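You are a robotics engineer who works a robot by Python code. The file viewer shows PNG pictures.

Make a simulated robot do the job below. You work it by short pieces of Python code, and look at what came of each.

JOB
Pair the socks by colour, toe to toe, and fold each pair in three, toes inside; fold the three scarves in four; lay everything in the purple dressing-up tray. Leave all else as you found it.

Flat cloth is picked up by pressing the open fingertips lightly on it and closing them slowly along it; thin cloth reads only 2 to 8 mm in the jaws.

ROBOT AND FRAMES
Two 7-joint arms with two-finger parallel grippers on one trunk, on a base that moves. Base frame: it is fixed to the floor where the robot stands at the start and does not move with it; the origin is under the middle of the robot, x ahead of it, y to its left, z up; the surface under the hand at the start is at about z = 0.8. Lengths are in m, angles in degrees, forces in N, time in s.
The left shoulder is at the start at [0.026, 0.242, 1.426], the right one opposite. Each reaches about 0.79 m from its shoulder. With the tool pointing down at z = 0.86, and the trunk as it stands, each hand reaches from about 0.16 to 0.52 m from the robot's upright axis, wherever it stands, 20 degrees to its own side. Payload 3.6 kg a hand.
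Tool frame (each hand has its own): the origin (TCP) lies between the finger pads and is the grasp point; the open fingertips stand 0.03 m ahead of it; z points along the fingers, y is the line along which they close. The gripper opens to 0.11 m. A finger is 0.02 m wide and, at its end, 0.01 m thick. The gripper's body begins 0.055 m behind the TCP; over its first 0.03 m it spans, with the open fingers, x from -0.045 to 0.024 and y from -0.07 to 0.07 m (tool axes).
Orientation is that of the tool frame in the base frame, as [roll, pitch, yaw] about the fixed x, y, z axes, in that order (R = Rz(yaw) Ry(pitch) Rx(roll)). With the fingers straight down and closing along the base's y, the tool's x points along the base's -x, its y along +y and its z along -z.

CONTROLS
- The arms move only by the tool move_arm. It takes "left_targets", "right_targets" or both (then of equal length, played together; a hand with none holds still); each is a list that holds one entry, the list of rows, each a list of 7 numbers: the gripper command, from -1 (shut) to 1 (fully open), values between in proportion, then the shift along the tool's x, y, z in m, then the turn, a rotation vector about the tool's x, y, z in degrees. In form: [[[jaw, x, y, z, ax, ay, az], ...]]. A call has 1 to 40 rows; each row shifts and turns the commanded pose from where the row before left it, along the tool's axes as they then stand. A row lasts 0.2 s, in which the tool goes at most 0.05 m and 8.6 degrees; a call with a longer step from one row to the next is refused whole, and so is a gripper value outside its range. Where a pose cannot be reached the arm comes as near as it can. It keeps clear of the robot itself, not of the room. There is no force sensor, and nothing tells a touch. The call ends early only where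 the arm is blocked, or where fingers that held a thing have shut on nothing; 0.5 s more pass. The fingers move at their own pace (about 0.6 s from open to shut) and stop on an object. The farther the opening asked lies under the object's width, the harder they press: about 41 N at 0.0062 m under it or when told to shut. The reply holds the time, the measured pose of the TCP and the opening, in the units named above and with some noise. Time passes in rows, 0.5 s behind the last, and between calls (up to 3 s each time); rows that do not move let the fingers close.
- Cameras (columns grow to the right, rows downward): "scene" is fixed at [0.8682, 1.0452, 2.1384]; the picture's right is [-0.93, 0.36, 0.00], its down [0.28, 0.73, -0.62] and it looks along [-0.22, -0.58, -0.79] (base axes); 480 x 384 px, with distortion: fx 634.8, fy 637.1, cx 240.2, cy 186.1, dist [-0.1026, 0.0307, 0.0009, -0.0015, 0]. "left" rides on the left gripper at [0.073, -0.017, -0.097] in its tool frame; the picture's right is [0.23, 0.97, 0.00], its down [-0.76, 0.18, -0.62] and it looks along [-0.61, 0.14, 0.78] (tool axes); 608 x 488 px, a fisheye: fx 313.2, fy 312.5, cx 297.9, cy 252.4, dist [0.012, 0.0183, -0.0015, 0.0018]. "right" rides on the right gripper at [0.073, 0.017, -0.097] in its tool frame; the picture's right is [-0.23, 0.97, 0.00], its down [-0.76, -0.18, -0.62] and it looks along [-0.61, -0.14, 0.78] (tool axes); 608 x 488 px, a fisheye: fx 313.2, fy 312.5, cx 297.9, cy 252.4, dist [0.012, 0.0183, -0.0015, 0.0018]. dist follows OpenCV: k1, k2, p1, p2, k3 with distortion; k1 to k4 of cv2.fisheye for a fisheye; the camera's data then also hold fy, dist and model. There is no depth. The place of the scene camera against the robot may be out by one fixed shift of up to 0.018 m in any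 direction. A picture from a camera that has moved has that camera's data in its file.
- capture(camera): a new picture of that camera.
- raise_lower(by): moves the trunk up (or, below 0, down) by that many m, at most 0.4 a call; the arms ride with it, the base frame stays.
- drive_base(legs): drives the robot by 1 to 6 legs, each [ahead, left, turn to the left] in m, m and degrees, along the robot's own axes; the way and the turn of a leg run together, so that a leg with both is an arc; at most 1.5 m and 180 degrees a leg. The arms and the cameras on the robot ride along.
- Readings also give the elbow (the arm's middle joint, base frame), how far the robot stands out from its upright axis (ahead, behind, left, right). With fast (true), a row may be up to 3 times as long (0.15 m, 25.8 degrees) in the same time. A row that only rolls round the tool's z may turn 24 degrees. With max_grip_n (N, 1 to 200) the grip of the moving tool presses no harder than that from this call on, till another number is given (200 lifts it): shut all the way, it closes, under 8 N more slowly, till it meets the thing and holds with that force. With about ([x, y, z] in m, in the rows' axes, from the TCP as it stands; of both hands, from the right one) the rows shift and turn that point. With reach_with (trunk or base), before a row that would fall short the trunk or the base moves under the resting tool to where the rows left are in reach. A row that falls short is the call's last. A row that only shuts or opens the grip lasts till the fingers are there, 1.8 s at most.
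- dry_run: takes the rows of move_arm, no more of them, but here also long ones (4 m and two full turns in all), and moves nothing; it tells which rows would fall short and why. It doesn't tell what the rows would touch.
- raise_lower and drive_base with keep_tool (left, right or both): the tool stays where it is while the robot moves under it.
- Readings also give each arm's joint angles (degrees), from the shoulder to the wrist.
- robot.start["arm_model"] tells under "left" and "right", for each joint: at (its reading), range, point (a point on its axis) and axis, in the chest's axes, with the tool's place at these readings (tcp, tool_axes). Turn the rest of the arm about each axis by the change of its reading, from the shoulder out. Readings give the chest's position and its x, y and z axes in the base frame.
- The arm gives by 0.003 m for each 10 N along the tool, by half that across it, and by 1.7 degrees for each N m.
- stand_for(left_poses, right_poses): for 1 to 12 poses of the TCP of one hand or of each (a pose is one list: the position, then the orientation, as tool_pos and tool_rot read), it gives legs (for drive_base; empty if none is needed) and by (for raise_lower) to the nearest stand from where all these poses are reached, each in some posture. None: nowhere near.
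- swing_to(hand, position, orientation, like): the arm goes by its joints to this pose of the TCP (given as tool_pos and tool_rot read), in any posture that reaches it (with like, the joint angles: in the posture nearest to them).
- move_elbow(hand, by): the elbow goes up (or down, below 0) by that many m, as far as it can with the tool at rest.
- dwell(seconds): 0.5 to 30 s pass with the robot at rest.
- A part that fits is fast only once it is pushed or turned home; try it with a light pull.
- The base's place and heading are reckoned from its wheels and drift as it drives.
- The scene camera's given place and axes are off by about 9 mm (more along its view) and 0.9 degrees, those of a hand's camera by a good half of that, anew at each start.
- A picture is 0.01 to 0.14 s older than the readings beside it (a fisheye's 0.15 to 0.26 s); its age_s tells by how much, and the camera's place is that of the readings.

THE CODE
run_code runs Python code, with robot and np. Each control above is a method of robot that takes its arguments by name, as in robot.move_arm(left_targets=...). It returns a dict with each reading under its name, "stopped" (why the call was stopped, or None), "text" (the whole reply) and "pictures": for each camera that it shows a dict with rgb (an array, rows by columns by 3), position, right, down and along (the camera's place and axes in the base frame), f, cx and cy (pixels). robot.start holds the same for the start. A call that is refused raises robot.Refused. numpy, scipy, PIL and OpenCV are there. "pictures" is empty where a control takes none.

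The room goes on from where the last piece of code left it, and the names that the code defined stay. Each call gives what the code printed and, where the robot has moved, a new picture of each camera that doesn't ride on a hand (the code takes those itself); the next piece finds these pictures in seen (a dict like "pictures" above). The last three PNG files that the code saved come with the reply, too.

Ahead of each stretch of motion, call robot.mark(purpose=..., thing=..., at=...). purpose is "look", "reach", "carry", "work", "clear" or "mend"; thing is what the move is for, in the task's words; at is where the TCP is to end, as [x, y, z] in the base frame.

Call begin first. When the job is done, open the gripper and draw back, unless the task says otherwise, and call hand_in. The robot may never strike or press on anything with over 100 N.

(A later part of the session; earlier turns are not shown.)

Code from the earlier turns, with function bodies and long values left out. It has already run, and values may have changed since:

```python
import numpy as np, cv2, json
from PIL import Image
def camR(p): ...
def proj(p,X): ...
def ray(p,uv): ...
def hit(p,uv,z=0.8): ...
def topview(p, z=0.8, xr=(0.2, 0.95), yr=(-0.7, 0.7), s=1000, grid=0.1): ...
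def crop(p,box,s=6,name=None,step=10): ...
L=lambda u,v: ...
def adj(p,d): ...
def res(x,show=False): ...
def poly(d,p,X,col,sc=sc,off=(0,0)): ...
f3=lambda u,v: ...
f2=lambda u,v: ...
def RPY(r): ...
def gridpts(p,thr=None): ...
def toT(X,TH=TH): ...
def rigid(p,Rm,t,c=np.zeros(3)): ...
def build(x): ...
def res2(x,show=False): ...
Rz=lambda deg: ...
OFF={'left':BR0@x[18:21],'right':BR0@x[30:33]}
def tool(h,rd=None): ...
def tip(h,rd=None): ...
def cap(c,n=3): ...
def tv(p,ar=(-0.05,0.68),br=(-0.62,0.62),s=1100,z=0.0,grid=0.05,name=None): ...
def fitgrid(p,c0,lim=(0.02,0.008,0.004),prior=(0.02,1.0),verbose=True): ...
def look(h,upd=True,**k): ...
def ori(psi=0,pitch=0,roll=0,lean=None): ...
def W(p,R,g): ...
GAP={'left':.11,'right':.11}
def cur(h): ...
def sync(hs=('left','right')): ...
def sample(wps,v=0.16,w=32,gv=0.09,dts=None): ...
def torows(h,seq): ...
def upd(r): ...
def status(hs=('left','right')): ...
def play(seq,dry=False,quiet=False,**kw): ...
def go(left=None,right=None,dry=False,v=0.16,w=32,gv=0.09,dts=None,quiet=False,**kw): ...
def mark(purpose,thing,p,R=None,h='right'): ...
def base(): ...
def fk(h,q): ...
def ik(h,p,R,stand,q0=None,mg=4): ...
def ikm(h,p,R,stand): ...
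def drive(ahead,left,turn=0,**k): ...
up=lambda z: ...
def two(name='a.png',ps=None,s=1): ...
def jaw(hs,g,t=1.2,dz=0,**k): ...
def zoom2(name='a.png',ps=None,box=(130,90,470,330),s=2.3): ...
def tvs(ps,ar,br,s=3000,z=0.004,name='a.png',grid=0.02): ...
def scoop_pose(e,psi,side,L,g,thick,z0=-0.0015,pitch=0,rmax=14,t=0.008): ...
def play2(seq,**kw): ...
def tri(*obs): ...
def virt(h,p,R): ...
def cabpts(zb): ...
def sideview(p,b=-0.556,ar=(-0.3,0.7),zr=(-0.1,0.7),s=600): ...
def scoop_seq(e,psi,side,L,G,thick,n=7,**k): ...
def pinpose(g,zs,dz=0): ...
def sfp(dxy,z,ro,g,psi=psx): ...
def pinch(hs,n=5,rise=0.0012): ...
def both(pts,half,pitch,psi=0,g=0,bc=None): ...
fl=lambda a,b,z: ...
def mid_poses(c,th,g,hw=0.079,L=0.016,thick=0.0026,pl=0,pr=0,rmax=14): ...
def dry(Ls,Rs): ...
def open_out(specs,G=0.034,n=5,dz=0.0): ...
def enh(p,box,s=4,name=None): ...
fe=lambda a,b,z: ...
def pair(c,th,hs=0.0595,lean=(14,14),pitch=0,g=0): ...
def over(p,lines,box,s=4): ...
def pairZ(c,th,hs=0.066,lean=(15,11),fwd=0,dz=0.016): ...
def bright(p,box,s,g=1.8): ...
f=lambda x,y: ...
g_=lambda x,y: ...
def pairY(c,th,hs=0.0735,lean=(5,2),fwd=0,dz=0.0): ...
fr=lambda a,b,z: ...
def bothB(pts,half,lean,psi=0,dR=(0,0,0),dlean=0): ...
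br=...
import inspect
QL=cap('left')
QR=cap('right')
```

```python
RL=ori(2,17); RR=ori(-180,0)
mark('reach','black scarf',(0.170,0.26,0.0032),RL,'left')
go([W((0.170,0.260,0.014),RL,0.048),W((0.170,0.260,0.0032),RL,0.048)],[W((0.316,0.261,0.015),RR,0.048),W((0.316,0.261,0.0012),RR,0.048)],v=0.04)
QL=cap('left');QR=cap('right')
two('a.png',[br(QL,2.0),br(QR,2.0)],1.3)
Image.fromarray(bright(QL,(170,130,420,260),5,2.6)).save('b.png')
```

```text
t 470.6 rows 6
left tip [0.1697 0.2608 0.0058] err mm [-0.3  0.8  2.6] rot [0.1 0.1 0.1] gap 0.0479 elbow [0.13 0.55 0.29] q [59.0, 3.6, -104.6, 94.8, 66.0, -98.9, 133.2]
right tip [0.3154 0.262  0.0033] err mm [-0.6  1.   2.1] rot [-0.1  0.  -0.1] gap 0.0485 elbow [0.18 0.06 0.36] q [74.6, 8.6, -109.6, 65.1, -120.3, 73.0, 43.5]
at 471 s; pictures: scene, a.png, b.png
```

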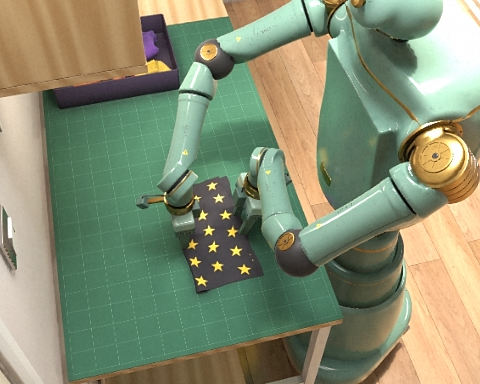

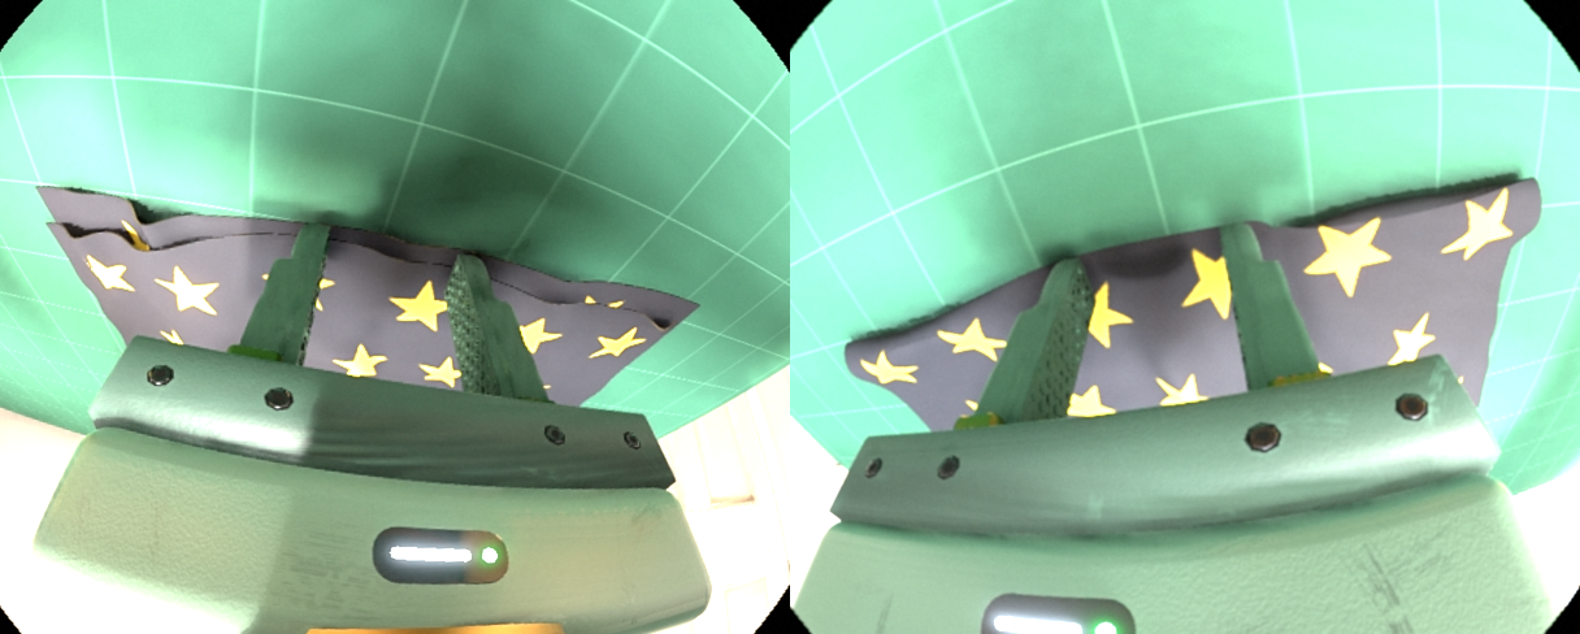

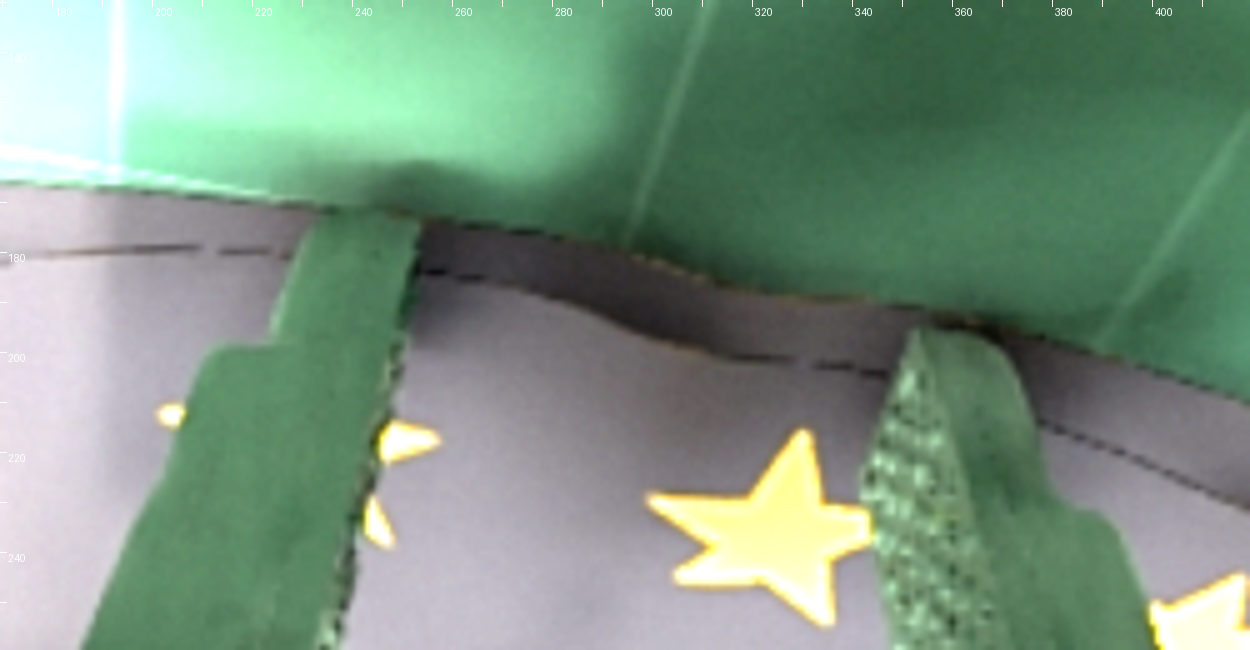

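```python
mark('work','black scarf',(0.170,0.26,0.004),RL,'left')
seq={}
for h in ('left','right'):
    p,R,g=cur(h); seq[h]=[W(p,R,gg) for gg in np.linspace(g,0.025,7)[1:]]
play2(seq)
QL=cap('left');QR=cap('right')
two('a.png',[br(QL,2.0),br(QR,2.0)],1.3)
Image.fromarray(bright(QL,(170,130,420,260),5,2.6)).save('b.png')
```

```text
t 473.2
left tip [0.1695 0.2618 0.006 ] err mm [-0.5  1.8  2.8] rot [-0.   0.  -0.1] gap 0.0238 elbow [0.13 0.55 0.29] q [59.0, 3.6, -104.6, 95.0, 66.0, -99.2, 133.6]
right tip [0.3158 0.2626 0.0033] err mm [-0.2  1.6  2.1] rot [-0.1 -0.1  0.1] gap 0.0241 elbow [0.18 0.06 0.36] q [74.6, 8.5, -109.5, 64.8, -120.1, 73.1, 43.4]
at 473 s; pictures: scene, a.png, b.png
```

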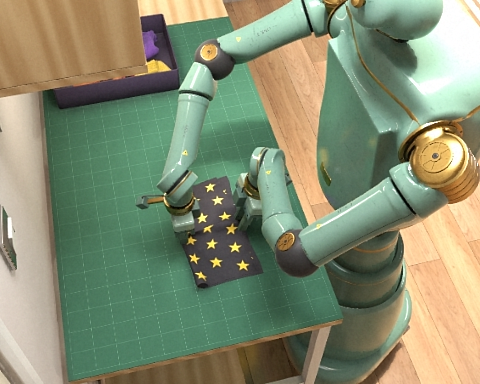

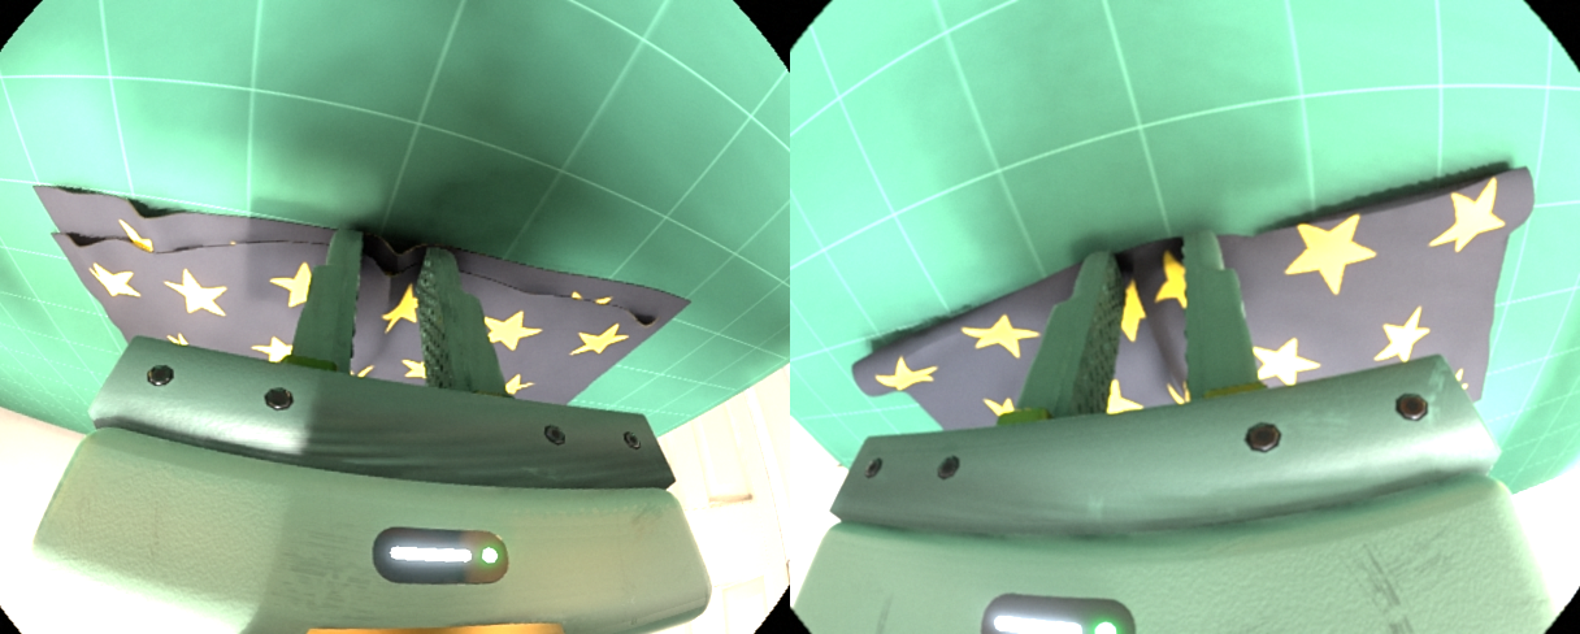

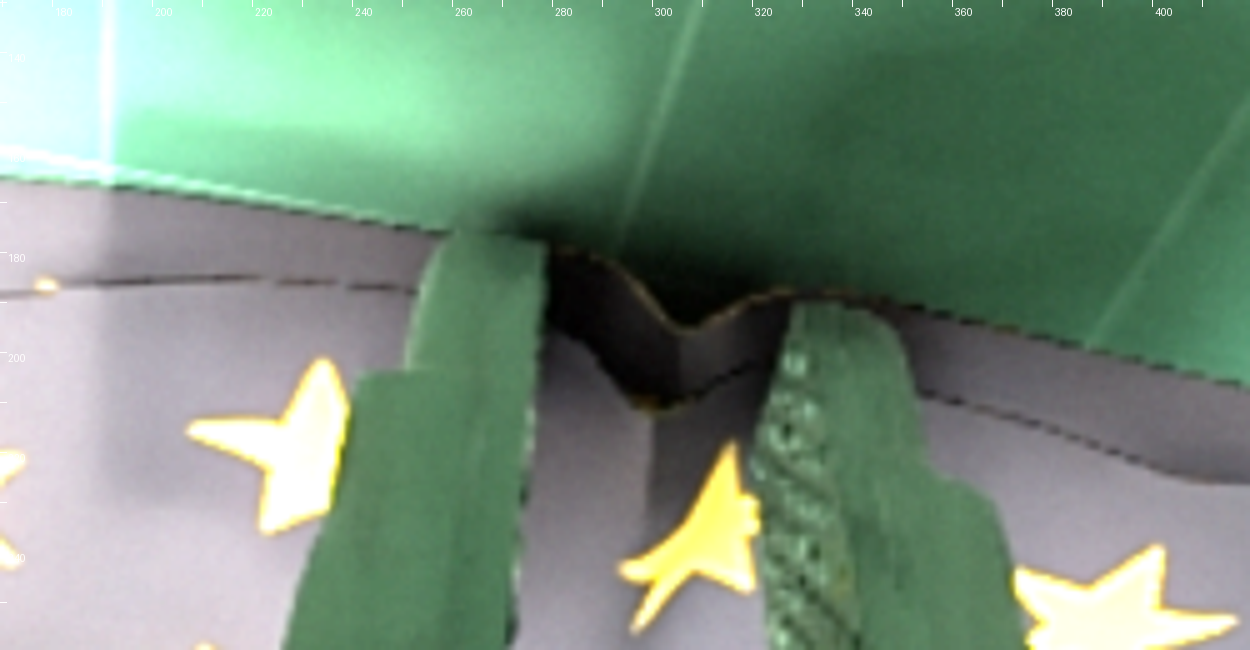

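```python
pinch(['left','right'],n=5,rise=0.0012)
QL=cap('left');QR=cap('right')
two('a.png',[br(QL,2.0),br(QR,2.0)],1.3)
Image.fromarray(np.hstack([bright(QL,(240,140,370,260),5,2.6),bright(QR,(240,140,370,260),5,2.6)])).save('b.png')
```

```text
stop: stopped in row 3 (right hand): the held thing left the tool; the commanded pose is now the measured one [0.0104, 0.0114]
t 480.5
left tip [0.1693 0.2607 0.006 ] err mm [0.7 0.7 1.6] rot [ 0.  -0.3 -0.2] gap 0.003 elbow [0.13 0.55 0.29] q [59.6, 3.2, -105.5, 95.1, 66.1, -98.9, 134.5]
right tip [0.3166 0.262  0.0043] err mm [-0.9  1.   1.9] rot [0.2 0.3 0.2] gap 0.0051 elbow [0.18 0.06 0.36] q [74.7, 9.1, -109.4, 65.8, -120.5, 72.7, 44.2]
at 481 s; pictures: scene, a.png, b.png
```

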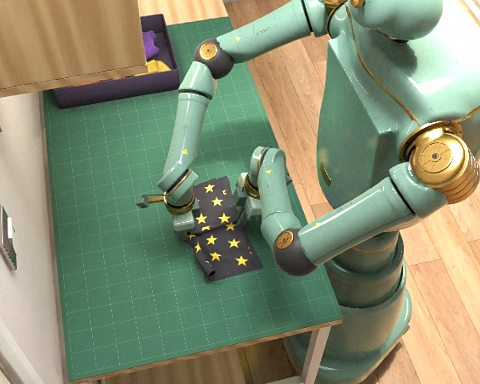

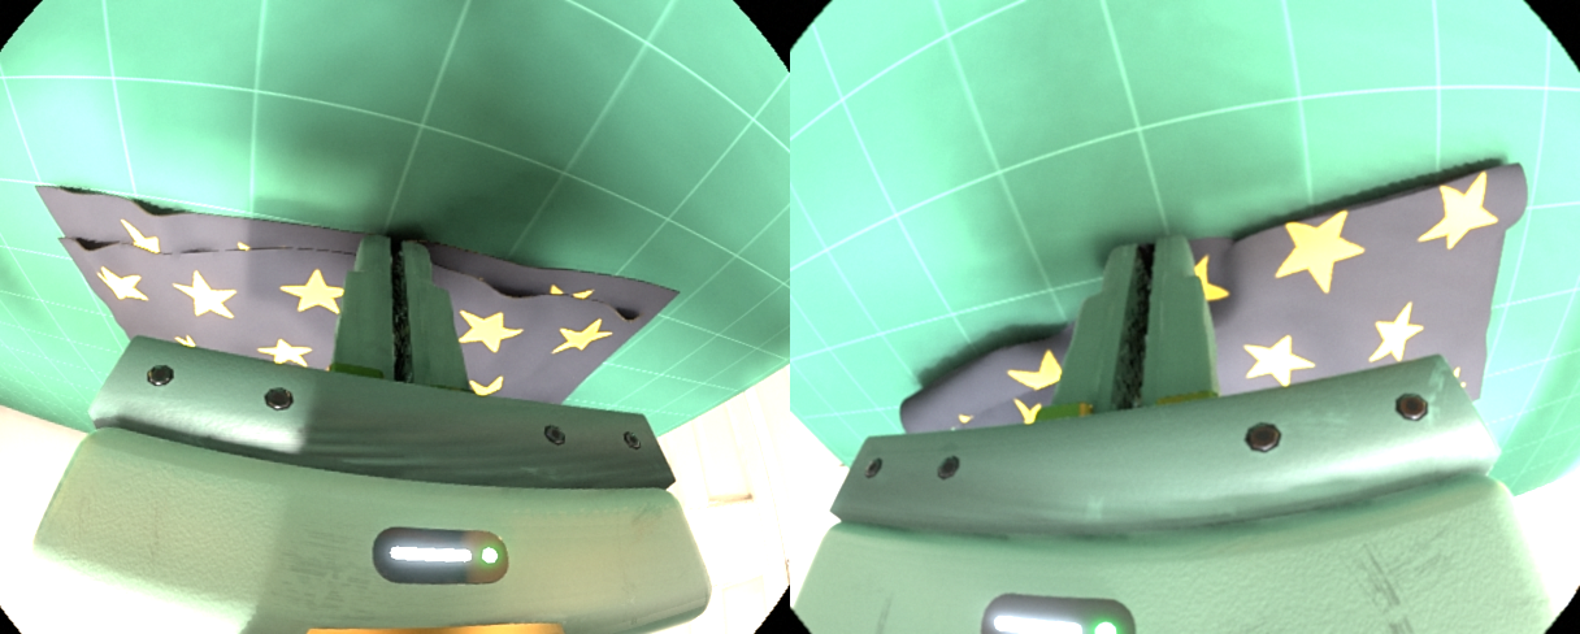

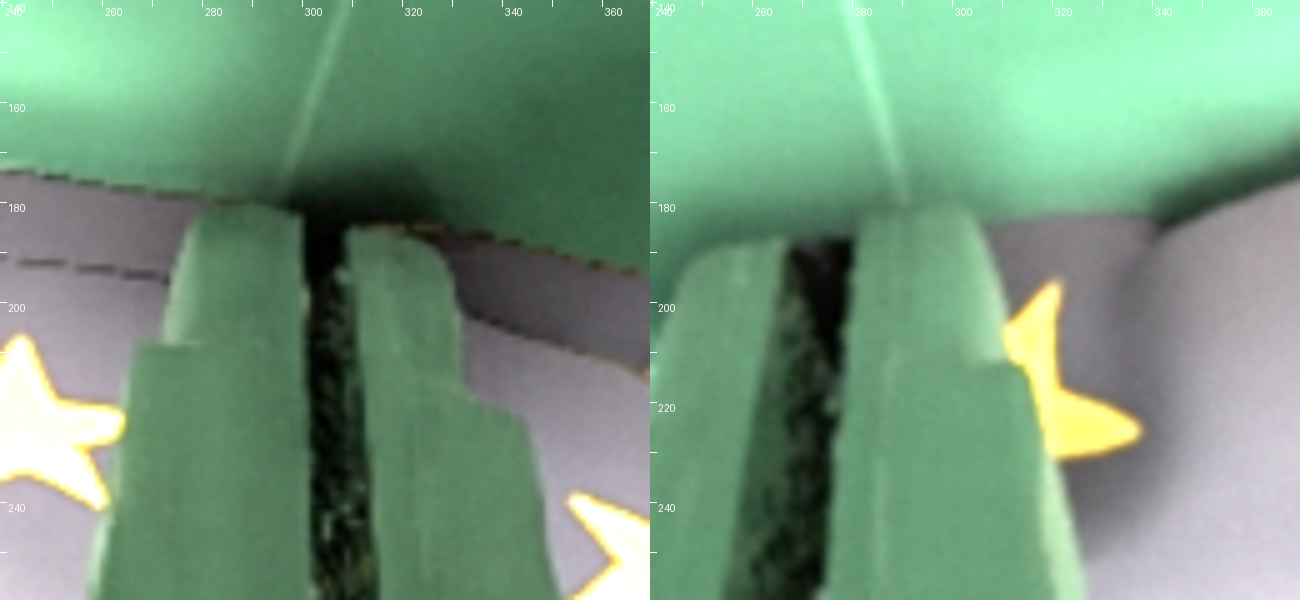

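```python
for h in GAP: GAP[h]=0
l,r=pairY((0.243,0.261,0.06),0,hs=0.073,lean=(13,0))
mark('work','black scarf',r[0],r[1],'right')
go([l],[r],v=0.05)
QL=cap('left');QR=cap('right')
two('a.png',[br(QL,2.0),br(QR,2.0)],1.3)
S=cap('scene'); Image.fromarray(np.array(crop(S,(140,140,320,320),5))).save('b.png')
```

```text
t 482.6 rows 8
left tip [0.17   0.2609 0.06  ] err mm [ 0.  -0.1 -0. ] rot [-0.  -0.3 -0.2] gap 0.003 elbow [0.15 0.56 0.32] q [65.4, 4.8, -100.9, 101.7, 78.6, -104.8, 134.1]
right tip [0.3158 0.2608 0.0598] err mm [-0.2 -0.2 -0.2] rot [0.2 0.2 0.3] gap 0.0019 elbow [0.19 0.04 0.4 ] q [81.5, 12.6, -108.7, 75.5, -119.9, 78.0, 46.4]
at 483 s; pictures: scene, a.png, b.png
```

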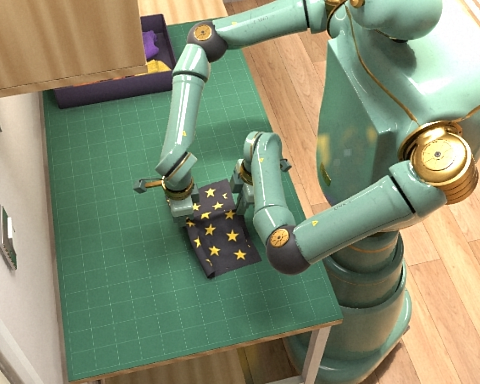

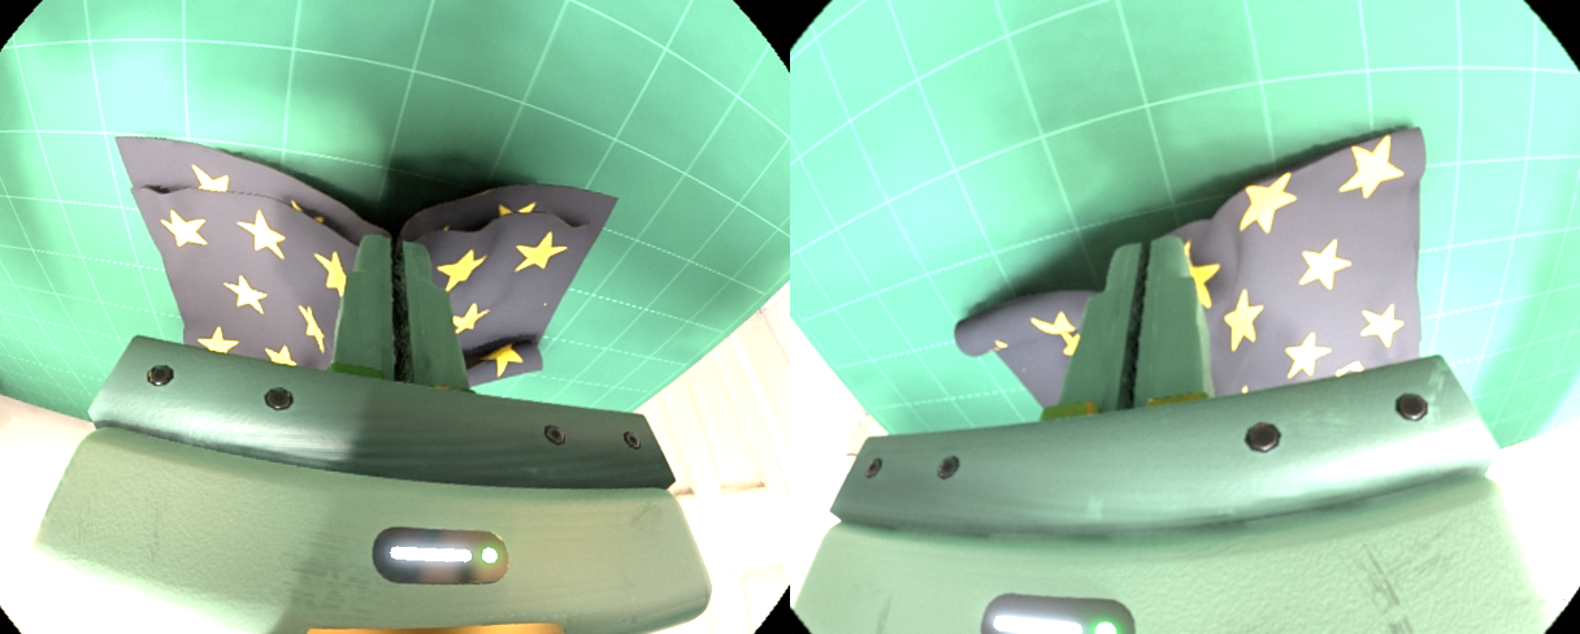

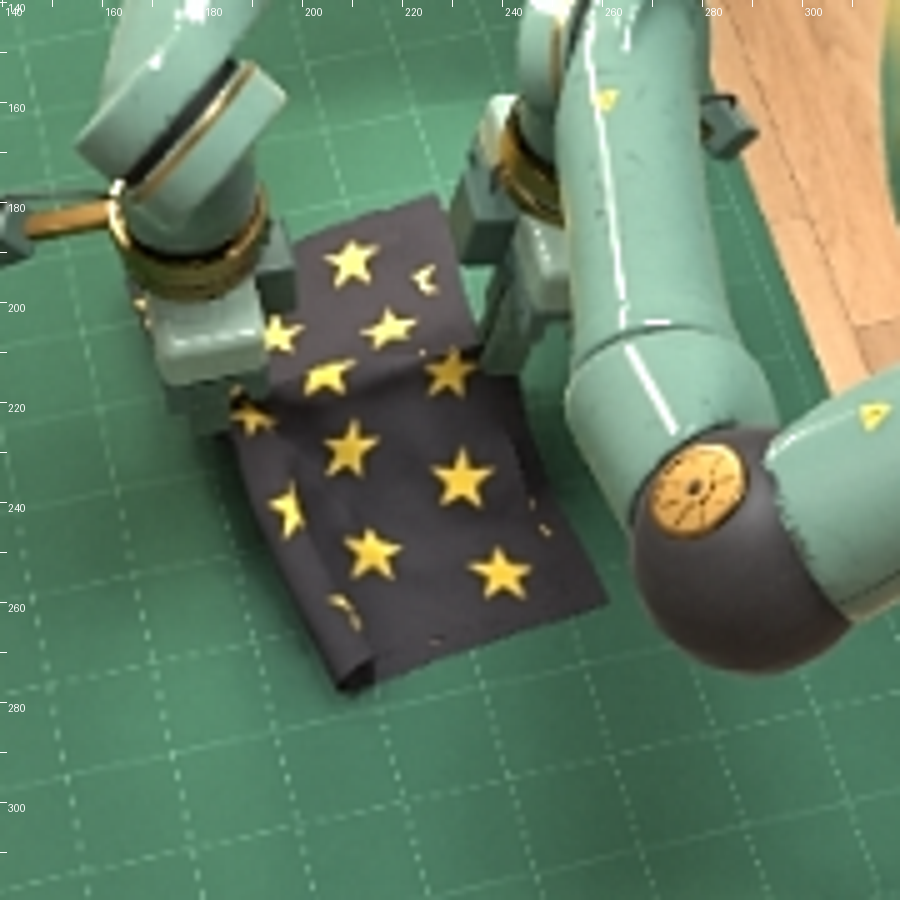

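```python
P=[pairY((0.243,0.261,0.115),0,hs=0.0735,lean=(9,1)),pairY((0.243,0.261,0.172),0,hs=0.0735,lean=(5,2))]
mark('work','black scarf',P[-1][1][0],P[-1][1][1],'right')
go([p[0] for p in P],[p[1] for p in P],v=0.08)
QL=cap('left');QR=cap('right')
two('a.png',[br(QL,2.0),br(QR,2.0)],1.3)
S=cap('scene'); Image.fromarray(np.array(crop(S,(130,110,310,290),5))).save('b.png')
```

```text
t 484.9 rows 9
left tip [0.1693 0.2611 0.1723] err mm [-0.2  0.1  0.3] rot [ 0.3 -0.1 -0.1] gap 0.003 elbow [0.18 0.56 0.4 ] q [80.2, 5.7, -92.7, 107.6, 106.1, -111.0, 136.9]
right tip [0.316  0.2606 0.172 ] err mm [-0.5 -0.4  0. ] rot [0.  0.2 0.1] gap 0.0019 elbow [0.2  0.02 0.47] q [94.2, 15.8, -105.5, 83.9, -113.4, 89.6, 42.7]
at 486 s; pictures: scene, a.png, b.png
```

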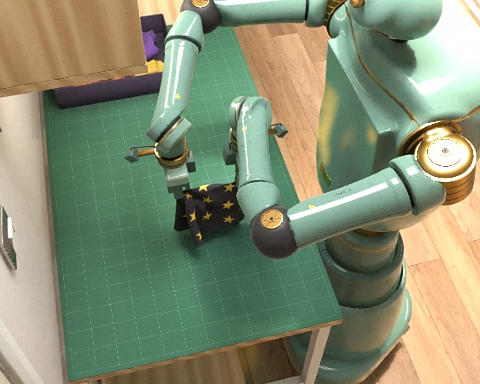

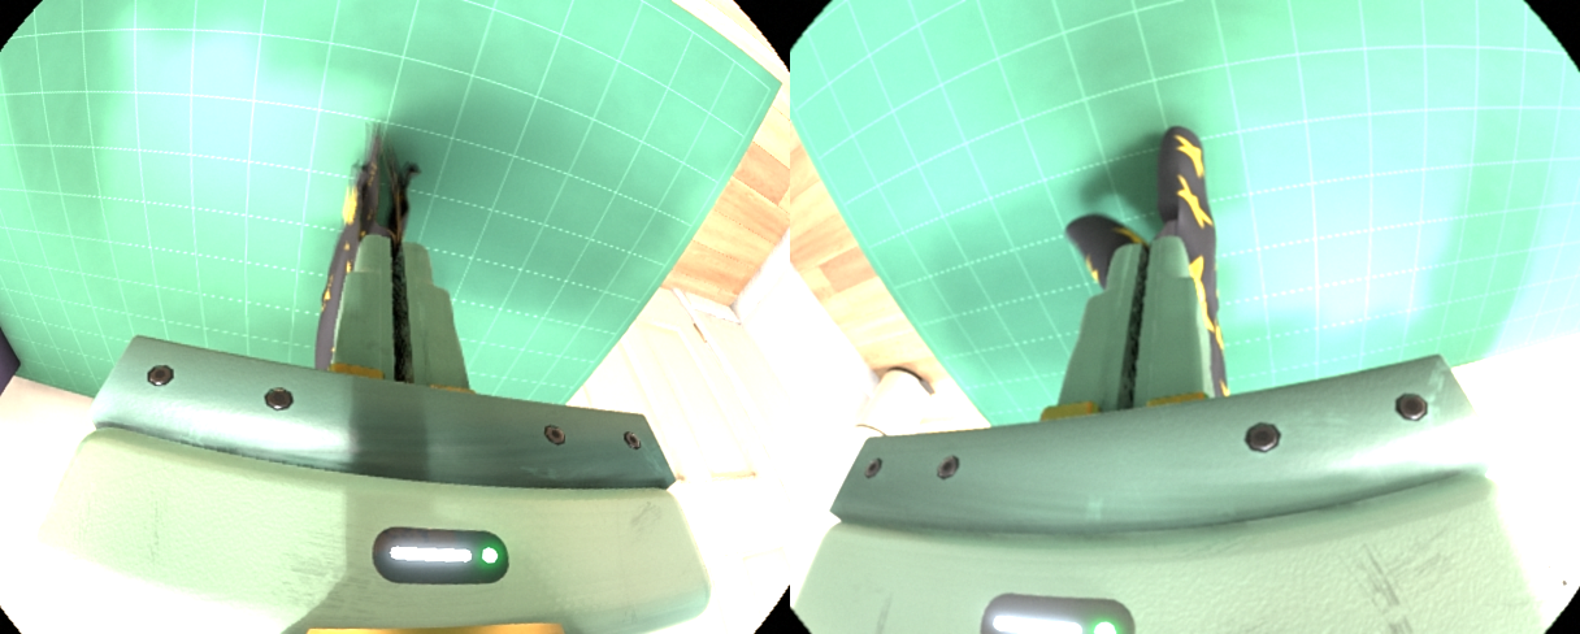

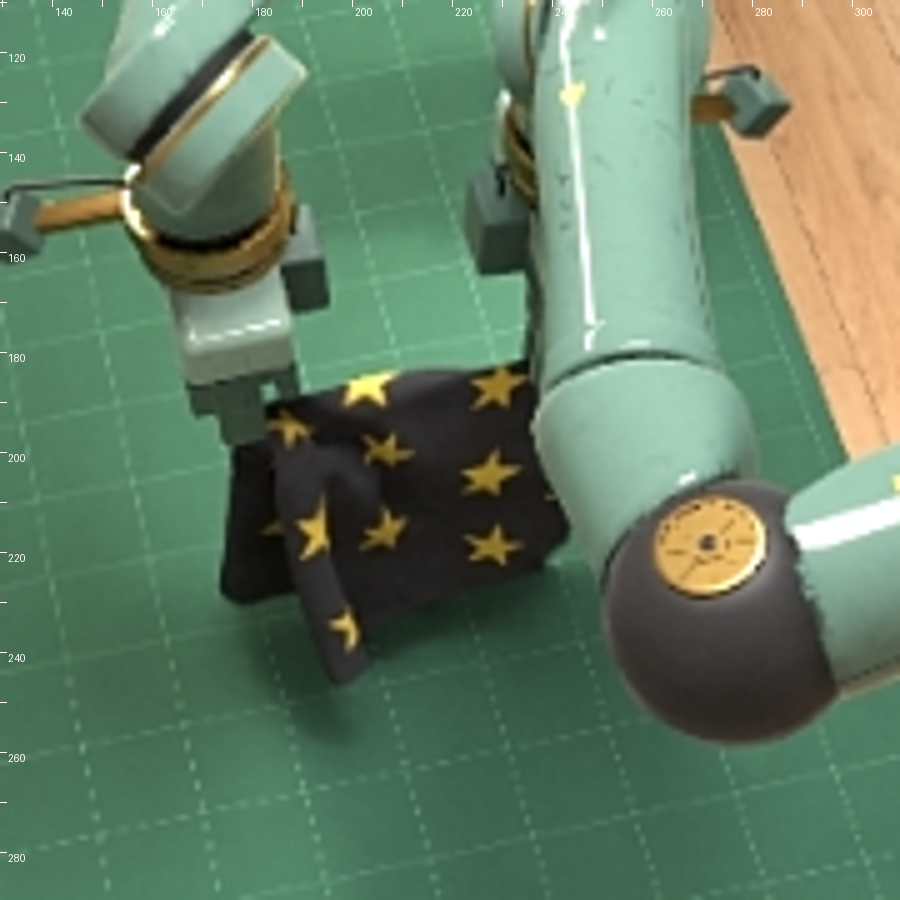

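```python
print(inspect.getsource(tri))
QL=cap('left');QR=cap('right');S=cap('scene')
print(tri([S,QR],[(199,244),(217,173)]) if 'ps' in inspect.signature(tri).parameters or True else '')
print(tri([S,QR],[(177,229),(300,100)]))
Image.fromarray(np.hstack([bright(QL,(220,70,380,300),4,2.8),bright(QR,(190,70,350,300),4,2.8)])).save('a.png')
Image.fromarray(bright(S,(160,165,260,255),10,2.2)).save('b.png')
```

```text
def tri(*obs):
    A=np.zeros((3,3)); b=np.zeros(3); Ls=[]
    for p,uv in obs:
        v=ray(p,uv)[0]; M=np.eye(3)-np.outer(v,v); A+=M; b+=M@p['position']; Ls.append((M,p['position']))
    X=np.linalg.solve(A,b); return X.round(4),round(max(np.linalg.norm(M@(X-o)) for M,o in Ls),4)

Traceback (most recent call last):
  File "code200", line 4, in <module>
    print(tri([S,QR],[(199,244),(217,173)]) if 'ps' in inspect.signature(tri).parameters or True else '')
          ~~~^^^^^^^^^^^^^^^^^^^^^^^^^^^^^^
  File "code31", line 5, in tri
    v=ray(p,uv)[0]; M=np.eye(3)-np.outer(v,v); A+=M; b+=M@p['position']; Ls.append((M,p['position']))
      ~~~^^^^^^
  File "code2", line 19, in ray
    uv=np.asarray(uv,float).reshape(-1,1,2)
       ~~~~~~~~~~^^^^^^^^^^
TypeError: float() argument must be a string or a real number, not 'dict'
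at 487 s; pictures: none, as the robot has not moved
```

```python
print(tri((S,(199,244)),(QR,(217,173))))
print(tri((S,(177,229)),(QR,(300,100))))
Image.fromarray(np.hstack([bright(QL,(220,70,380,300),4,2.8),bright(QR,(190,70,350,300),4,2.8)])).save('a.png')
Image.fromarray(bright(S,(160,165,260,255),10,2.2)).save('b.png')
```

```text
(array([0.2872, 0.3281, 0.0521]), np.float64(0.0027))
(array([0.3246, 0.2468, 0.0128]), np.float64(0.0001))
at 487 s; pictures: a.png, b.png
```

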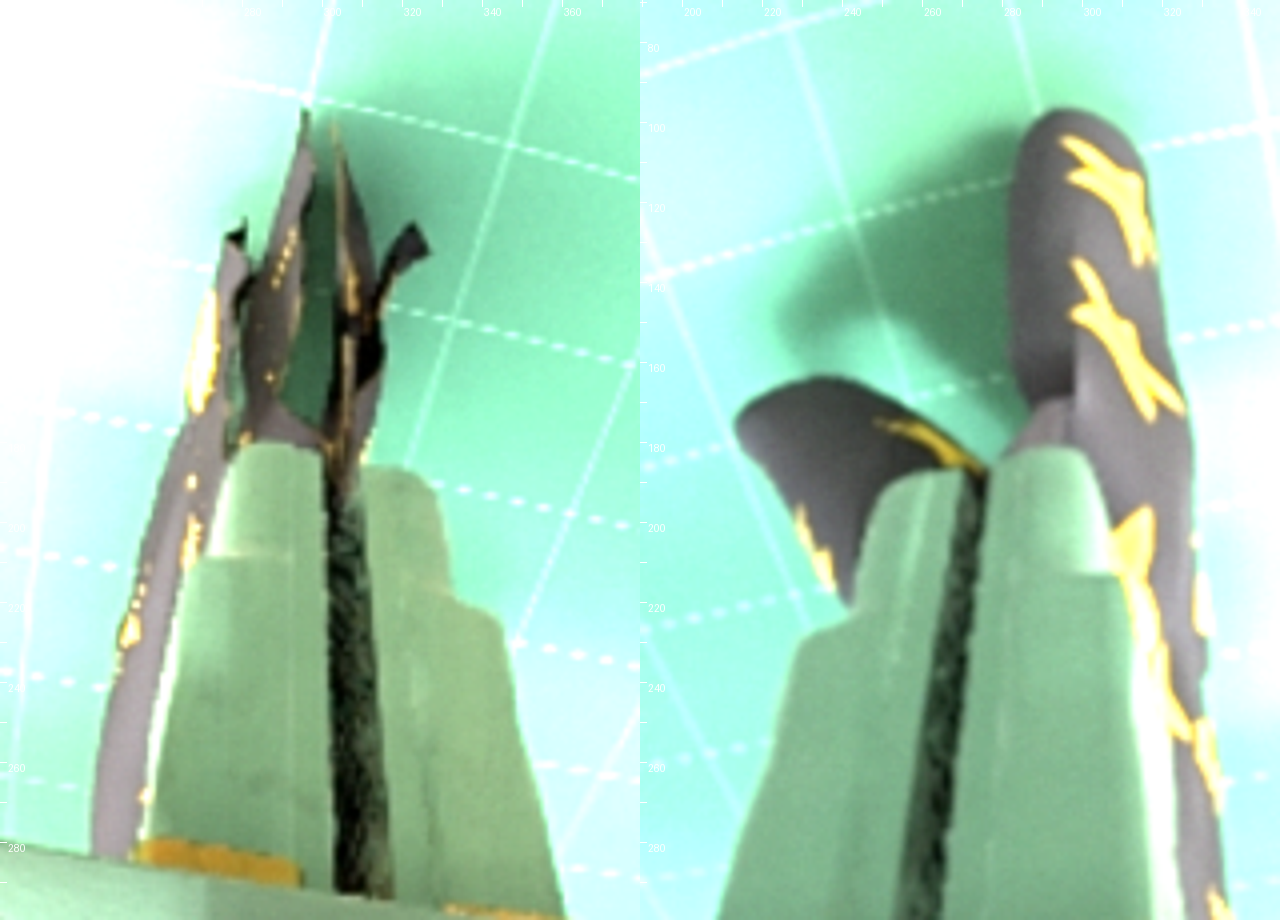

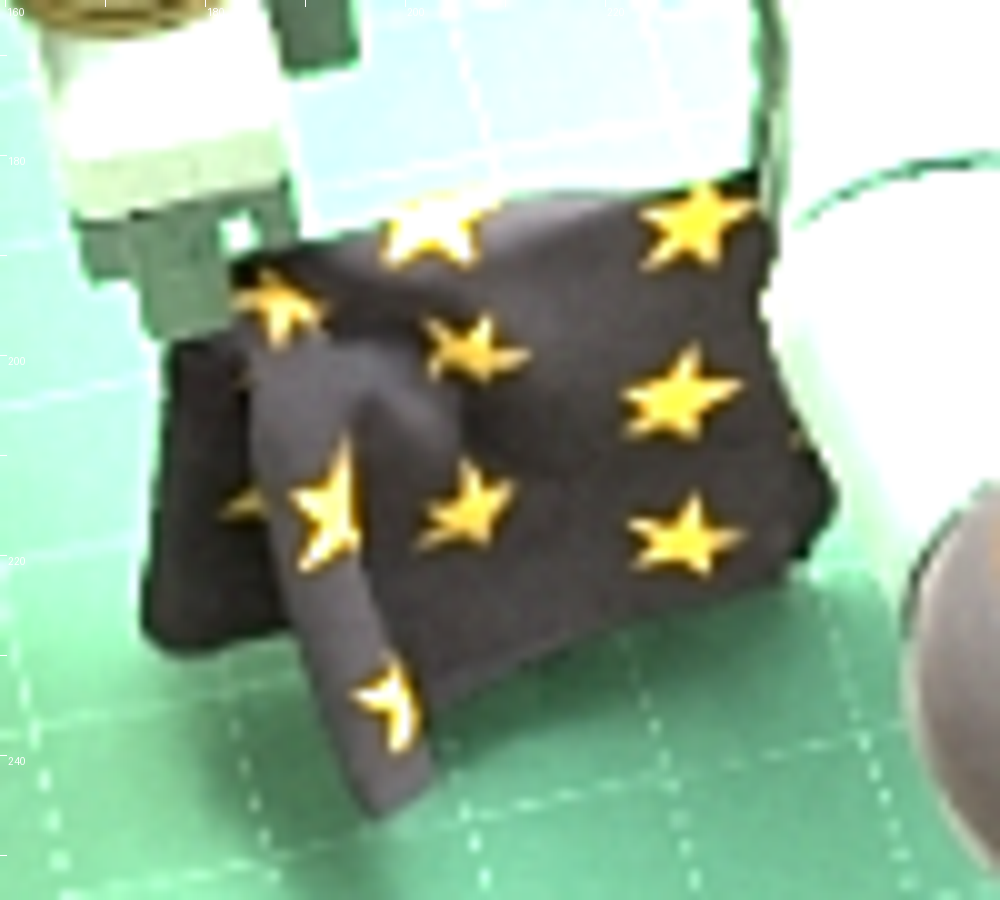

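```python
print(base())
bb=0.30-0.067
P=[pairY((0.241,0.254,0.205),-33,0.0735,lean=(7,-3)),pairY((0.238,0.244,0.238),-63,0.0735,lean=(8,-7),fwd=4),pairY((0.235,bb,0.263),-90,0.0735,lean=(9,-10),fwd=8)]
r=go([p[0] for p in P],[p[1] for p in P],v=0.1,w=30,dry=True)
```

```text
(array([-0.16314487,  0.30984996]), np.float64(1.592720884653719))
18 rows: every row is in reach
at 487 s; pictures: scene
```

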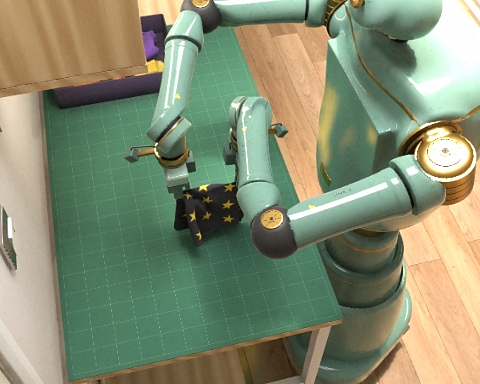

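```python
mark('carry','black scarf',P[-1][1][0],P[-1][1][1],'right')
go([p[0] for p in P],[p[1] for p in P],v=0.1,w=30)
QL=cap('left');QR=cap('right');S=cap('scene')
two('a.png',[br(QL,1.8),br(QR,1.8)],1.3)
Image.fromarray(bright(S,(150,100,310,260),6,1.6)).save('b.png')
```

```text
t 491.1 rows 18
left tip [0.2355 0.3066 0.2629] err mm [ 0.5  0.1 -0.1] rot [-0.1 -0.1 -0.4] gap 0.003 elbow [0.17 0.63 0.39] q [76.2, 17.1, -70.0, 111.3, 113.7, -123.9, 38.6]
right tip [0.2346 0.1594 0.2631] err mm [-0.4 -0.1  0.1] rot [-0.   0.2  0.1] gap 0.0019 elbow [ 0.16 -0.08  0.51] q [101.8, 34.8, -98.0, 121.7, -133.1, 114.5, 140.8]
at 491 s; pictures: scene, a.png, b.png
```

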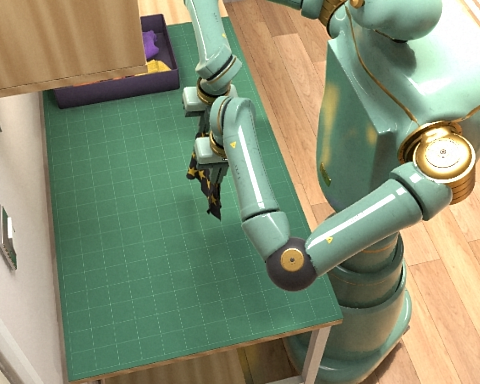

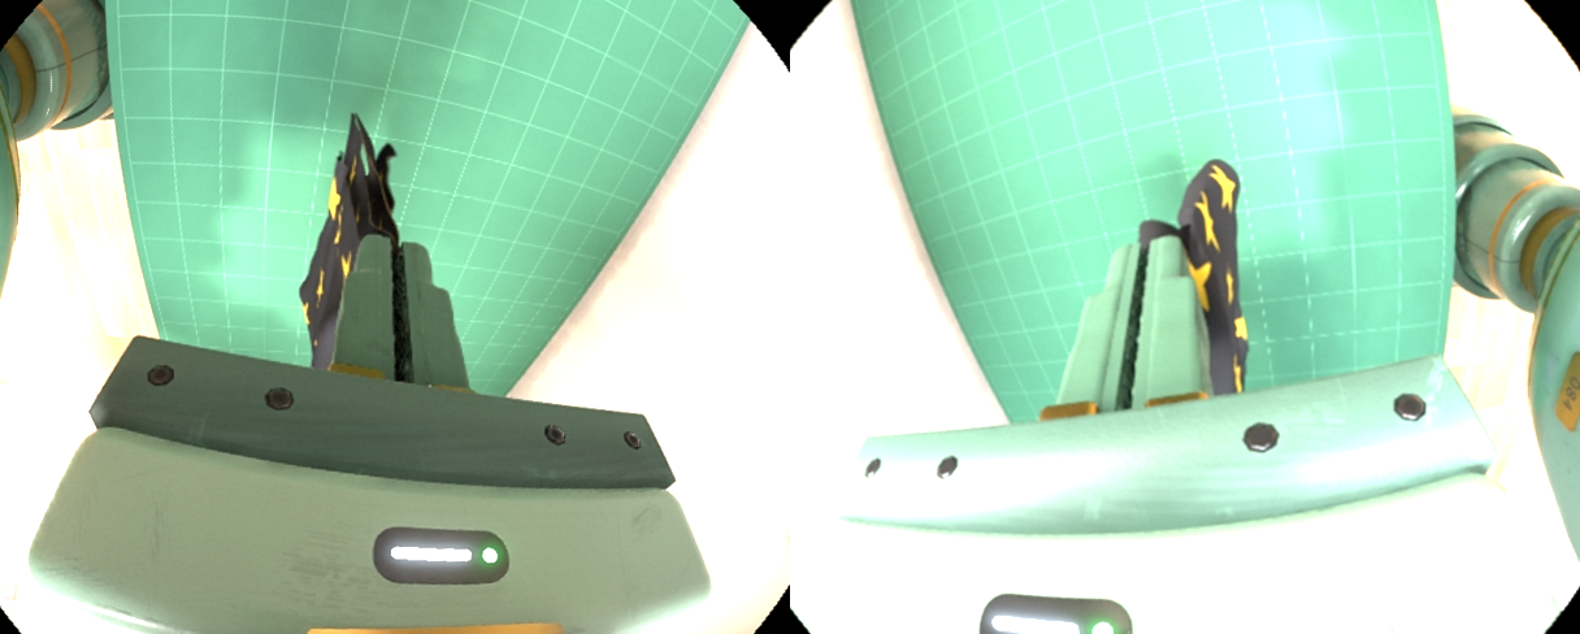

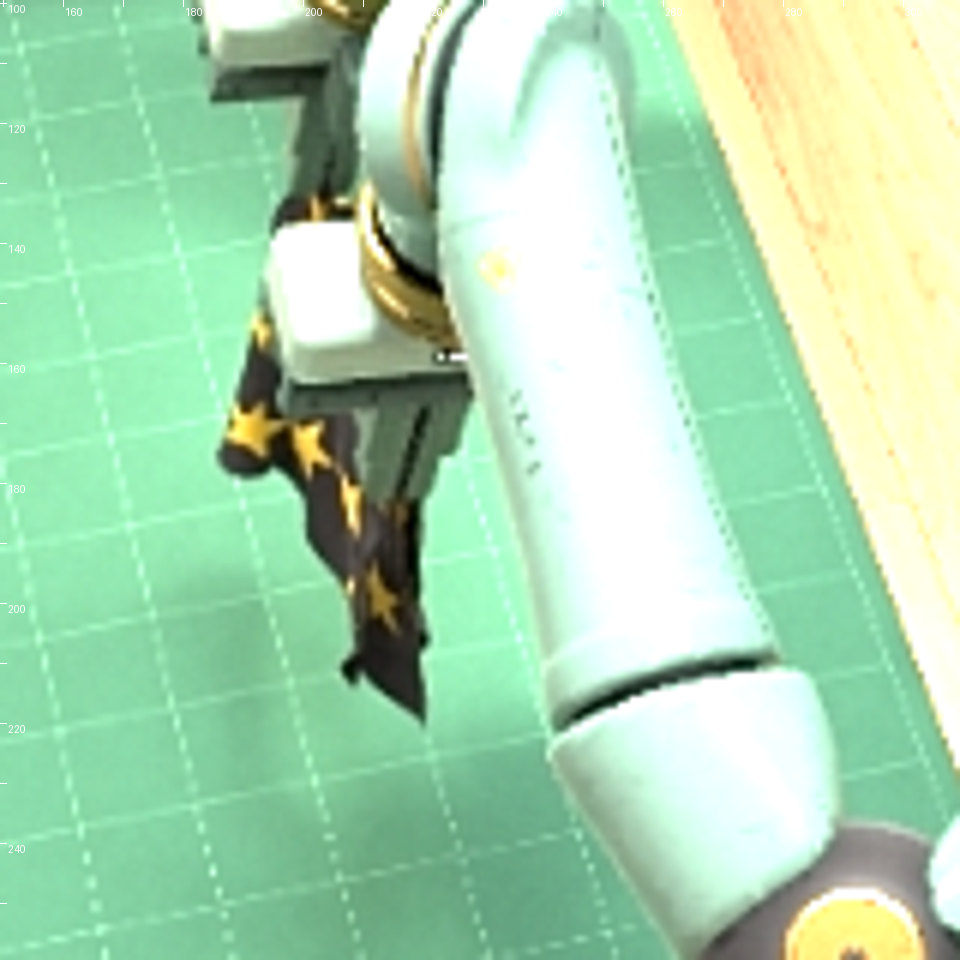

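```python
for z in (0.10,0.11,0.12,0.13,0.14):
    X=hit(S,[(190,177)],z)[0]; print(z,X.round(3),np.linalg.norm(X-tip('right')).round(3), proj(QR,X[None]) if 'proj' in globals() else '', proj(QL,X[None]) if 'proj' in globals() else '')
print(OFF, base())
```

```text
0.1 [0.27  0.163 0.1  ] 0.167 [[282.94985478 151.27638312]] [[286.92954192 208.64629773]]
0.11 [0.272 0.171 0.11 ] 0.158 [[281.52605379 161.62536601]] [[289.93148614 209.34503947]]
0.12 [0.273 0.179 0.12 ] 0.149 [[280.04917446 172.51787079]] [[293.14207499 210.09516702]]
0.13 [0.274 0.186 0.13 ] 0.141 [[278.52025885 183.97107186]] [[296.58308521 210.90236977]]
0.14 [0.275 0.194 0.14 ] 0.134 [[276.94120637 195.99797179]] [[300.27930757 211.77317685]]
{'left': array([-0.00359266, -0.01251373, -0.00041751]), 'right': array([ 0.00027763, -0.0092238 ,  0.00182142])} (array([-0.16314487,  0.30984996]), np.float64(1.592720884653719))
at 491 s; pictures: none, as the robot has not moved
```

```python
mark('carry','black scarf',(0.245,0.1594-0.62,0.263),cur('right')[1],'right')
drive(-0.010,-0.62,0)
for h in GAP: GAP[h]=0
status()
QL=cap('left');QR=cap('right');S=cap('scene')
two('a.png',[QL,QR],1.3)
```

```text
stopped None base (array([-0.15370963, -0.34568672]), np.float64(2.1927208846537187)) t 495.7
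left tip [ 0.2473 -0.3448  0.2628] err mm [0. 0. 0.] rot [0. 0. 0.] gap 0.003 elbow [ 0.18 -0.03  0.39] q [76.2, 17.0, -70.1, 111.3, 113.6, -123.9, 38.7]
right tip [ 0.2481 -0.4919  0.2626] err mm [0. 0. 0.] rot [0. 0. 0.] gap 0.0019 elbow [ 0.18 -0.73  0.51] q [101.8, 34.9, -98.1, 121.7, -133.1, 114.4, 140.7]
at 496 s; pictures: scene, a.png
```

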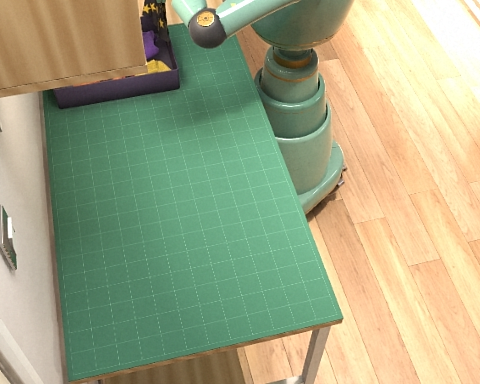

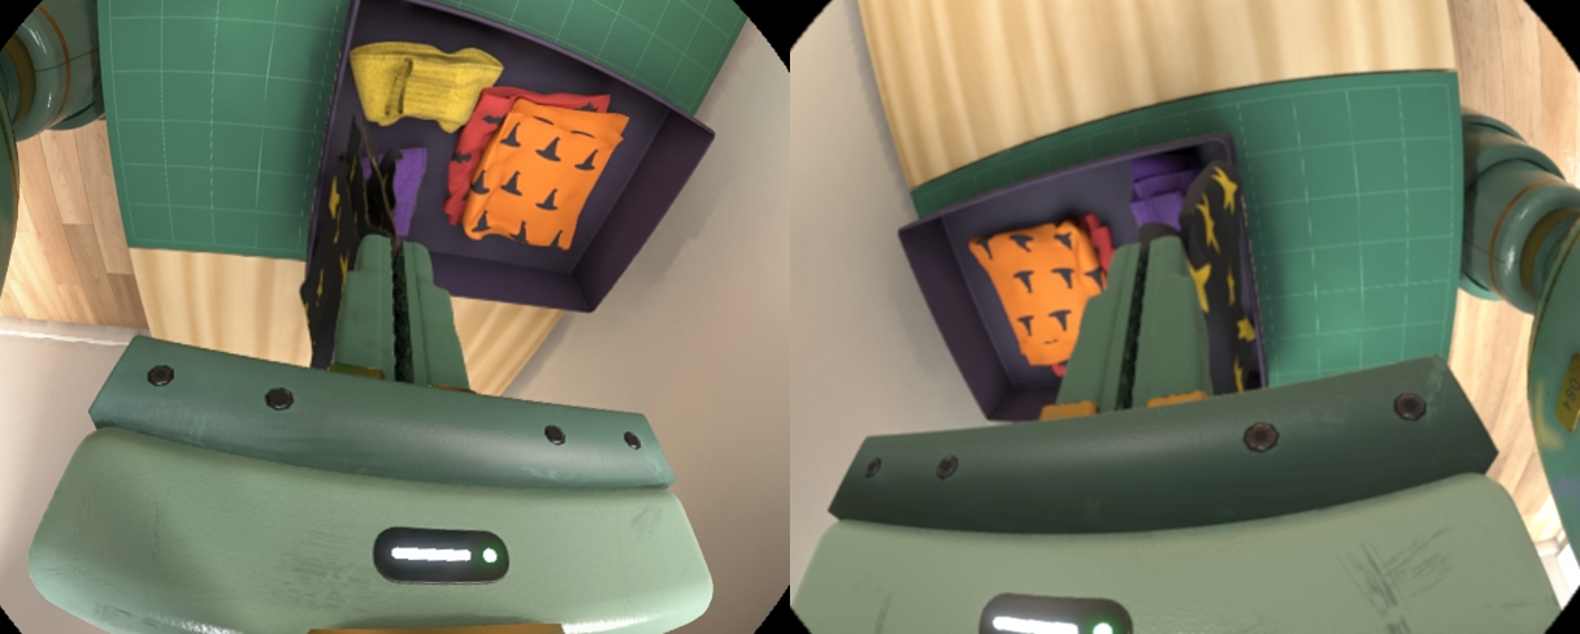

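```python
old={h:OFF[h].copy() for h in OFF}
QL=look('left');QR=look('right')
print(old,OFF)
status()
tvs([QL,QR],(0.18,0.62),(-0.58,-0.2),s=1900,z=0.078,name='a.png')
tvs([QL,QR],(0.18,0.62),(-0.58,-0.2),s=1900,z=0.025,name='b.png')
```

```text
left grid n [977 972] dt mm [-1.2  7.3 -0.9] +- [0.3 0.3 0.1] rot [ 0.2  -0.03 -0.3 ] inl 0.96
right grid n [ 822 1011] dt mm [-6.1  7.  -1. ] +- [0.5 0.4 0.4] rot [-0.37 -0.37  0.08] inl 0.97
{'left': array([-0.00359266, -0.01251373, -0.00041751]), 'right': array([ 0.00027763, -0.0092238 ,  0.00182142])} {'left': array([-0.00481437, -0.00524786, -0.00132006]), 'right': array([-0.0058007 , -0.0021844 ,  0.00078767])}
left tip [ 0.2461 -0.3375  0.2619] err mm [0. 0. 0.] rot [0. 0. 0.] gap 0.003 elbow [ 0.18 -0.03  0.39] q [76.2, 17.0, -70.1, 111.3, 113.6, -123.9, 38.7]
right tip [ 0.2421 -0.4849  0.2615] err mm [0. 0. 0.] rot [0. 0. 0.] gap 0.0019 elbow [ 0.18 -0.73  0.51] q [101.8, 34.9, -98.1, 121.7, -133.1, 114.4, 140.7]
at 496 s; pictures: a.png, b.png
```

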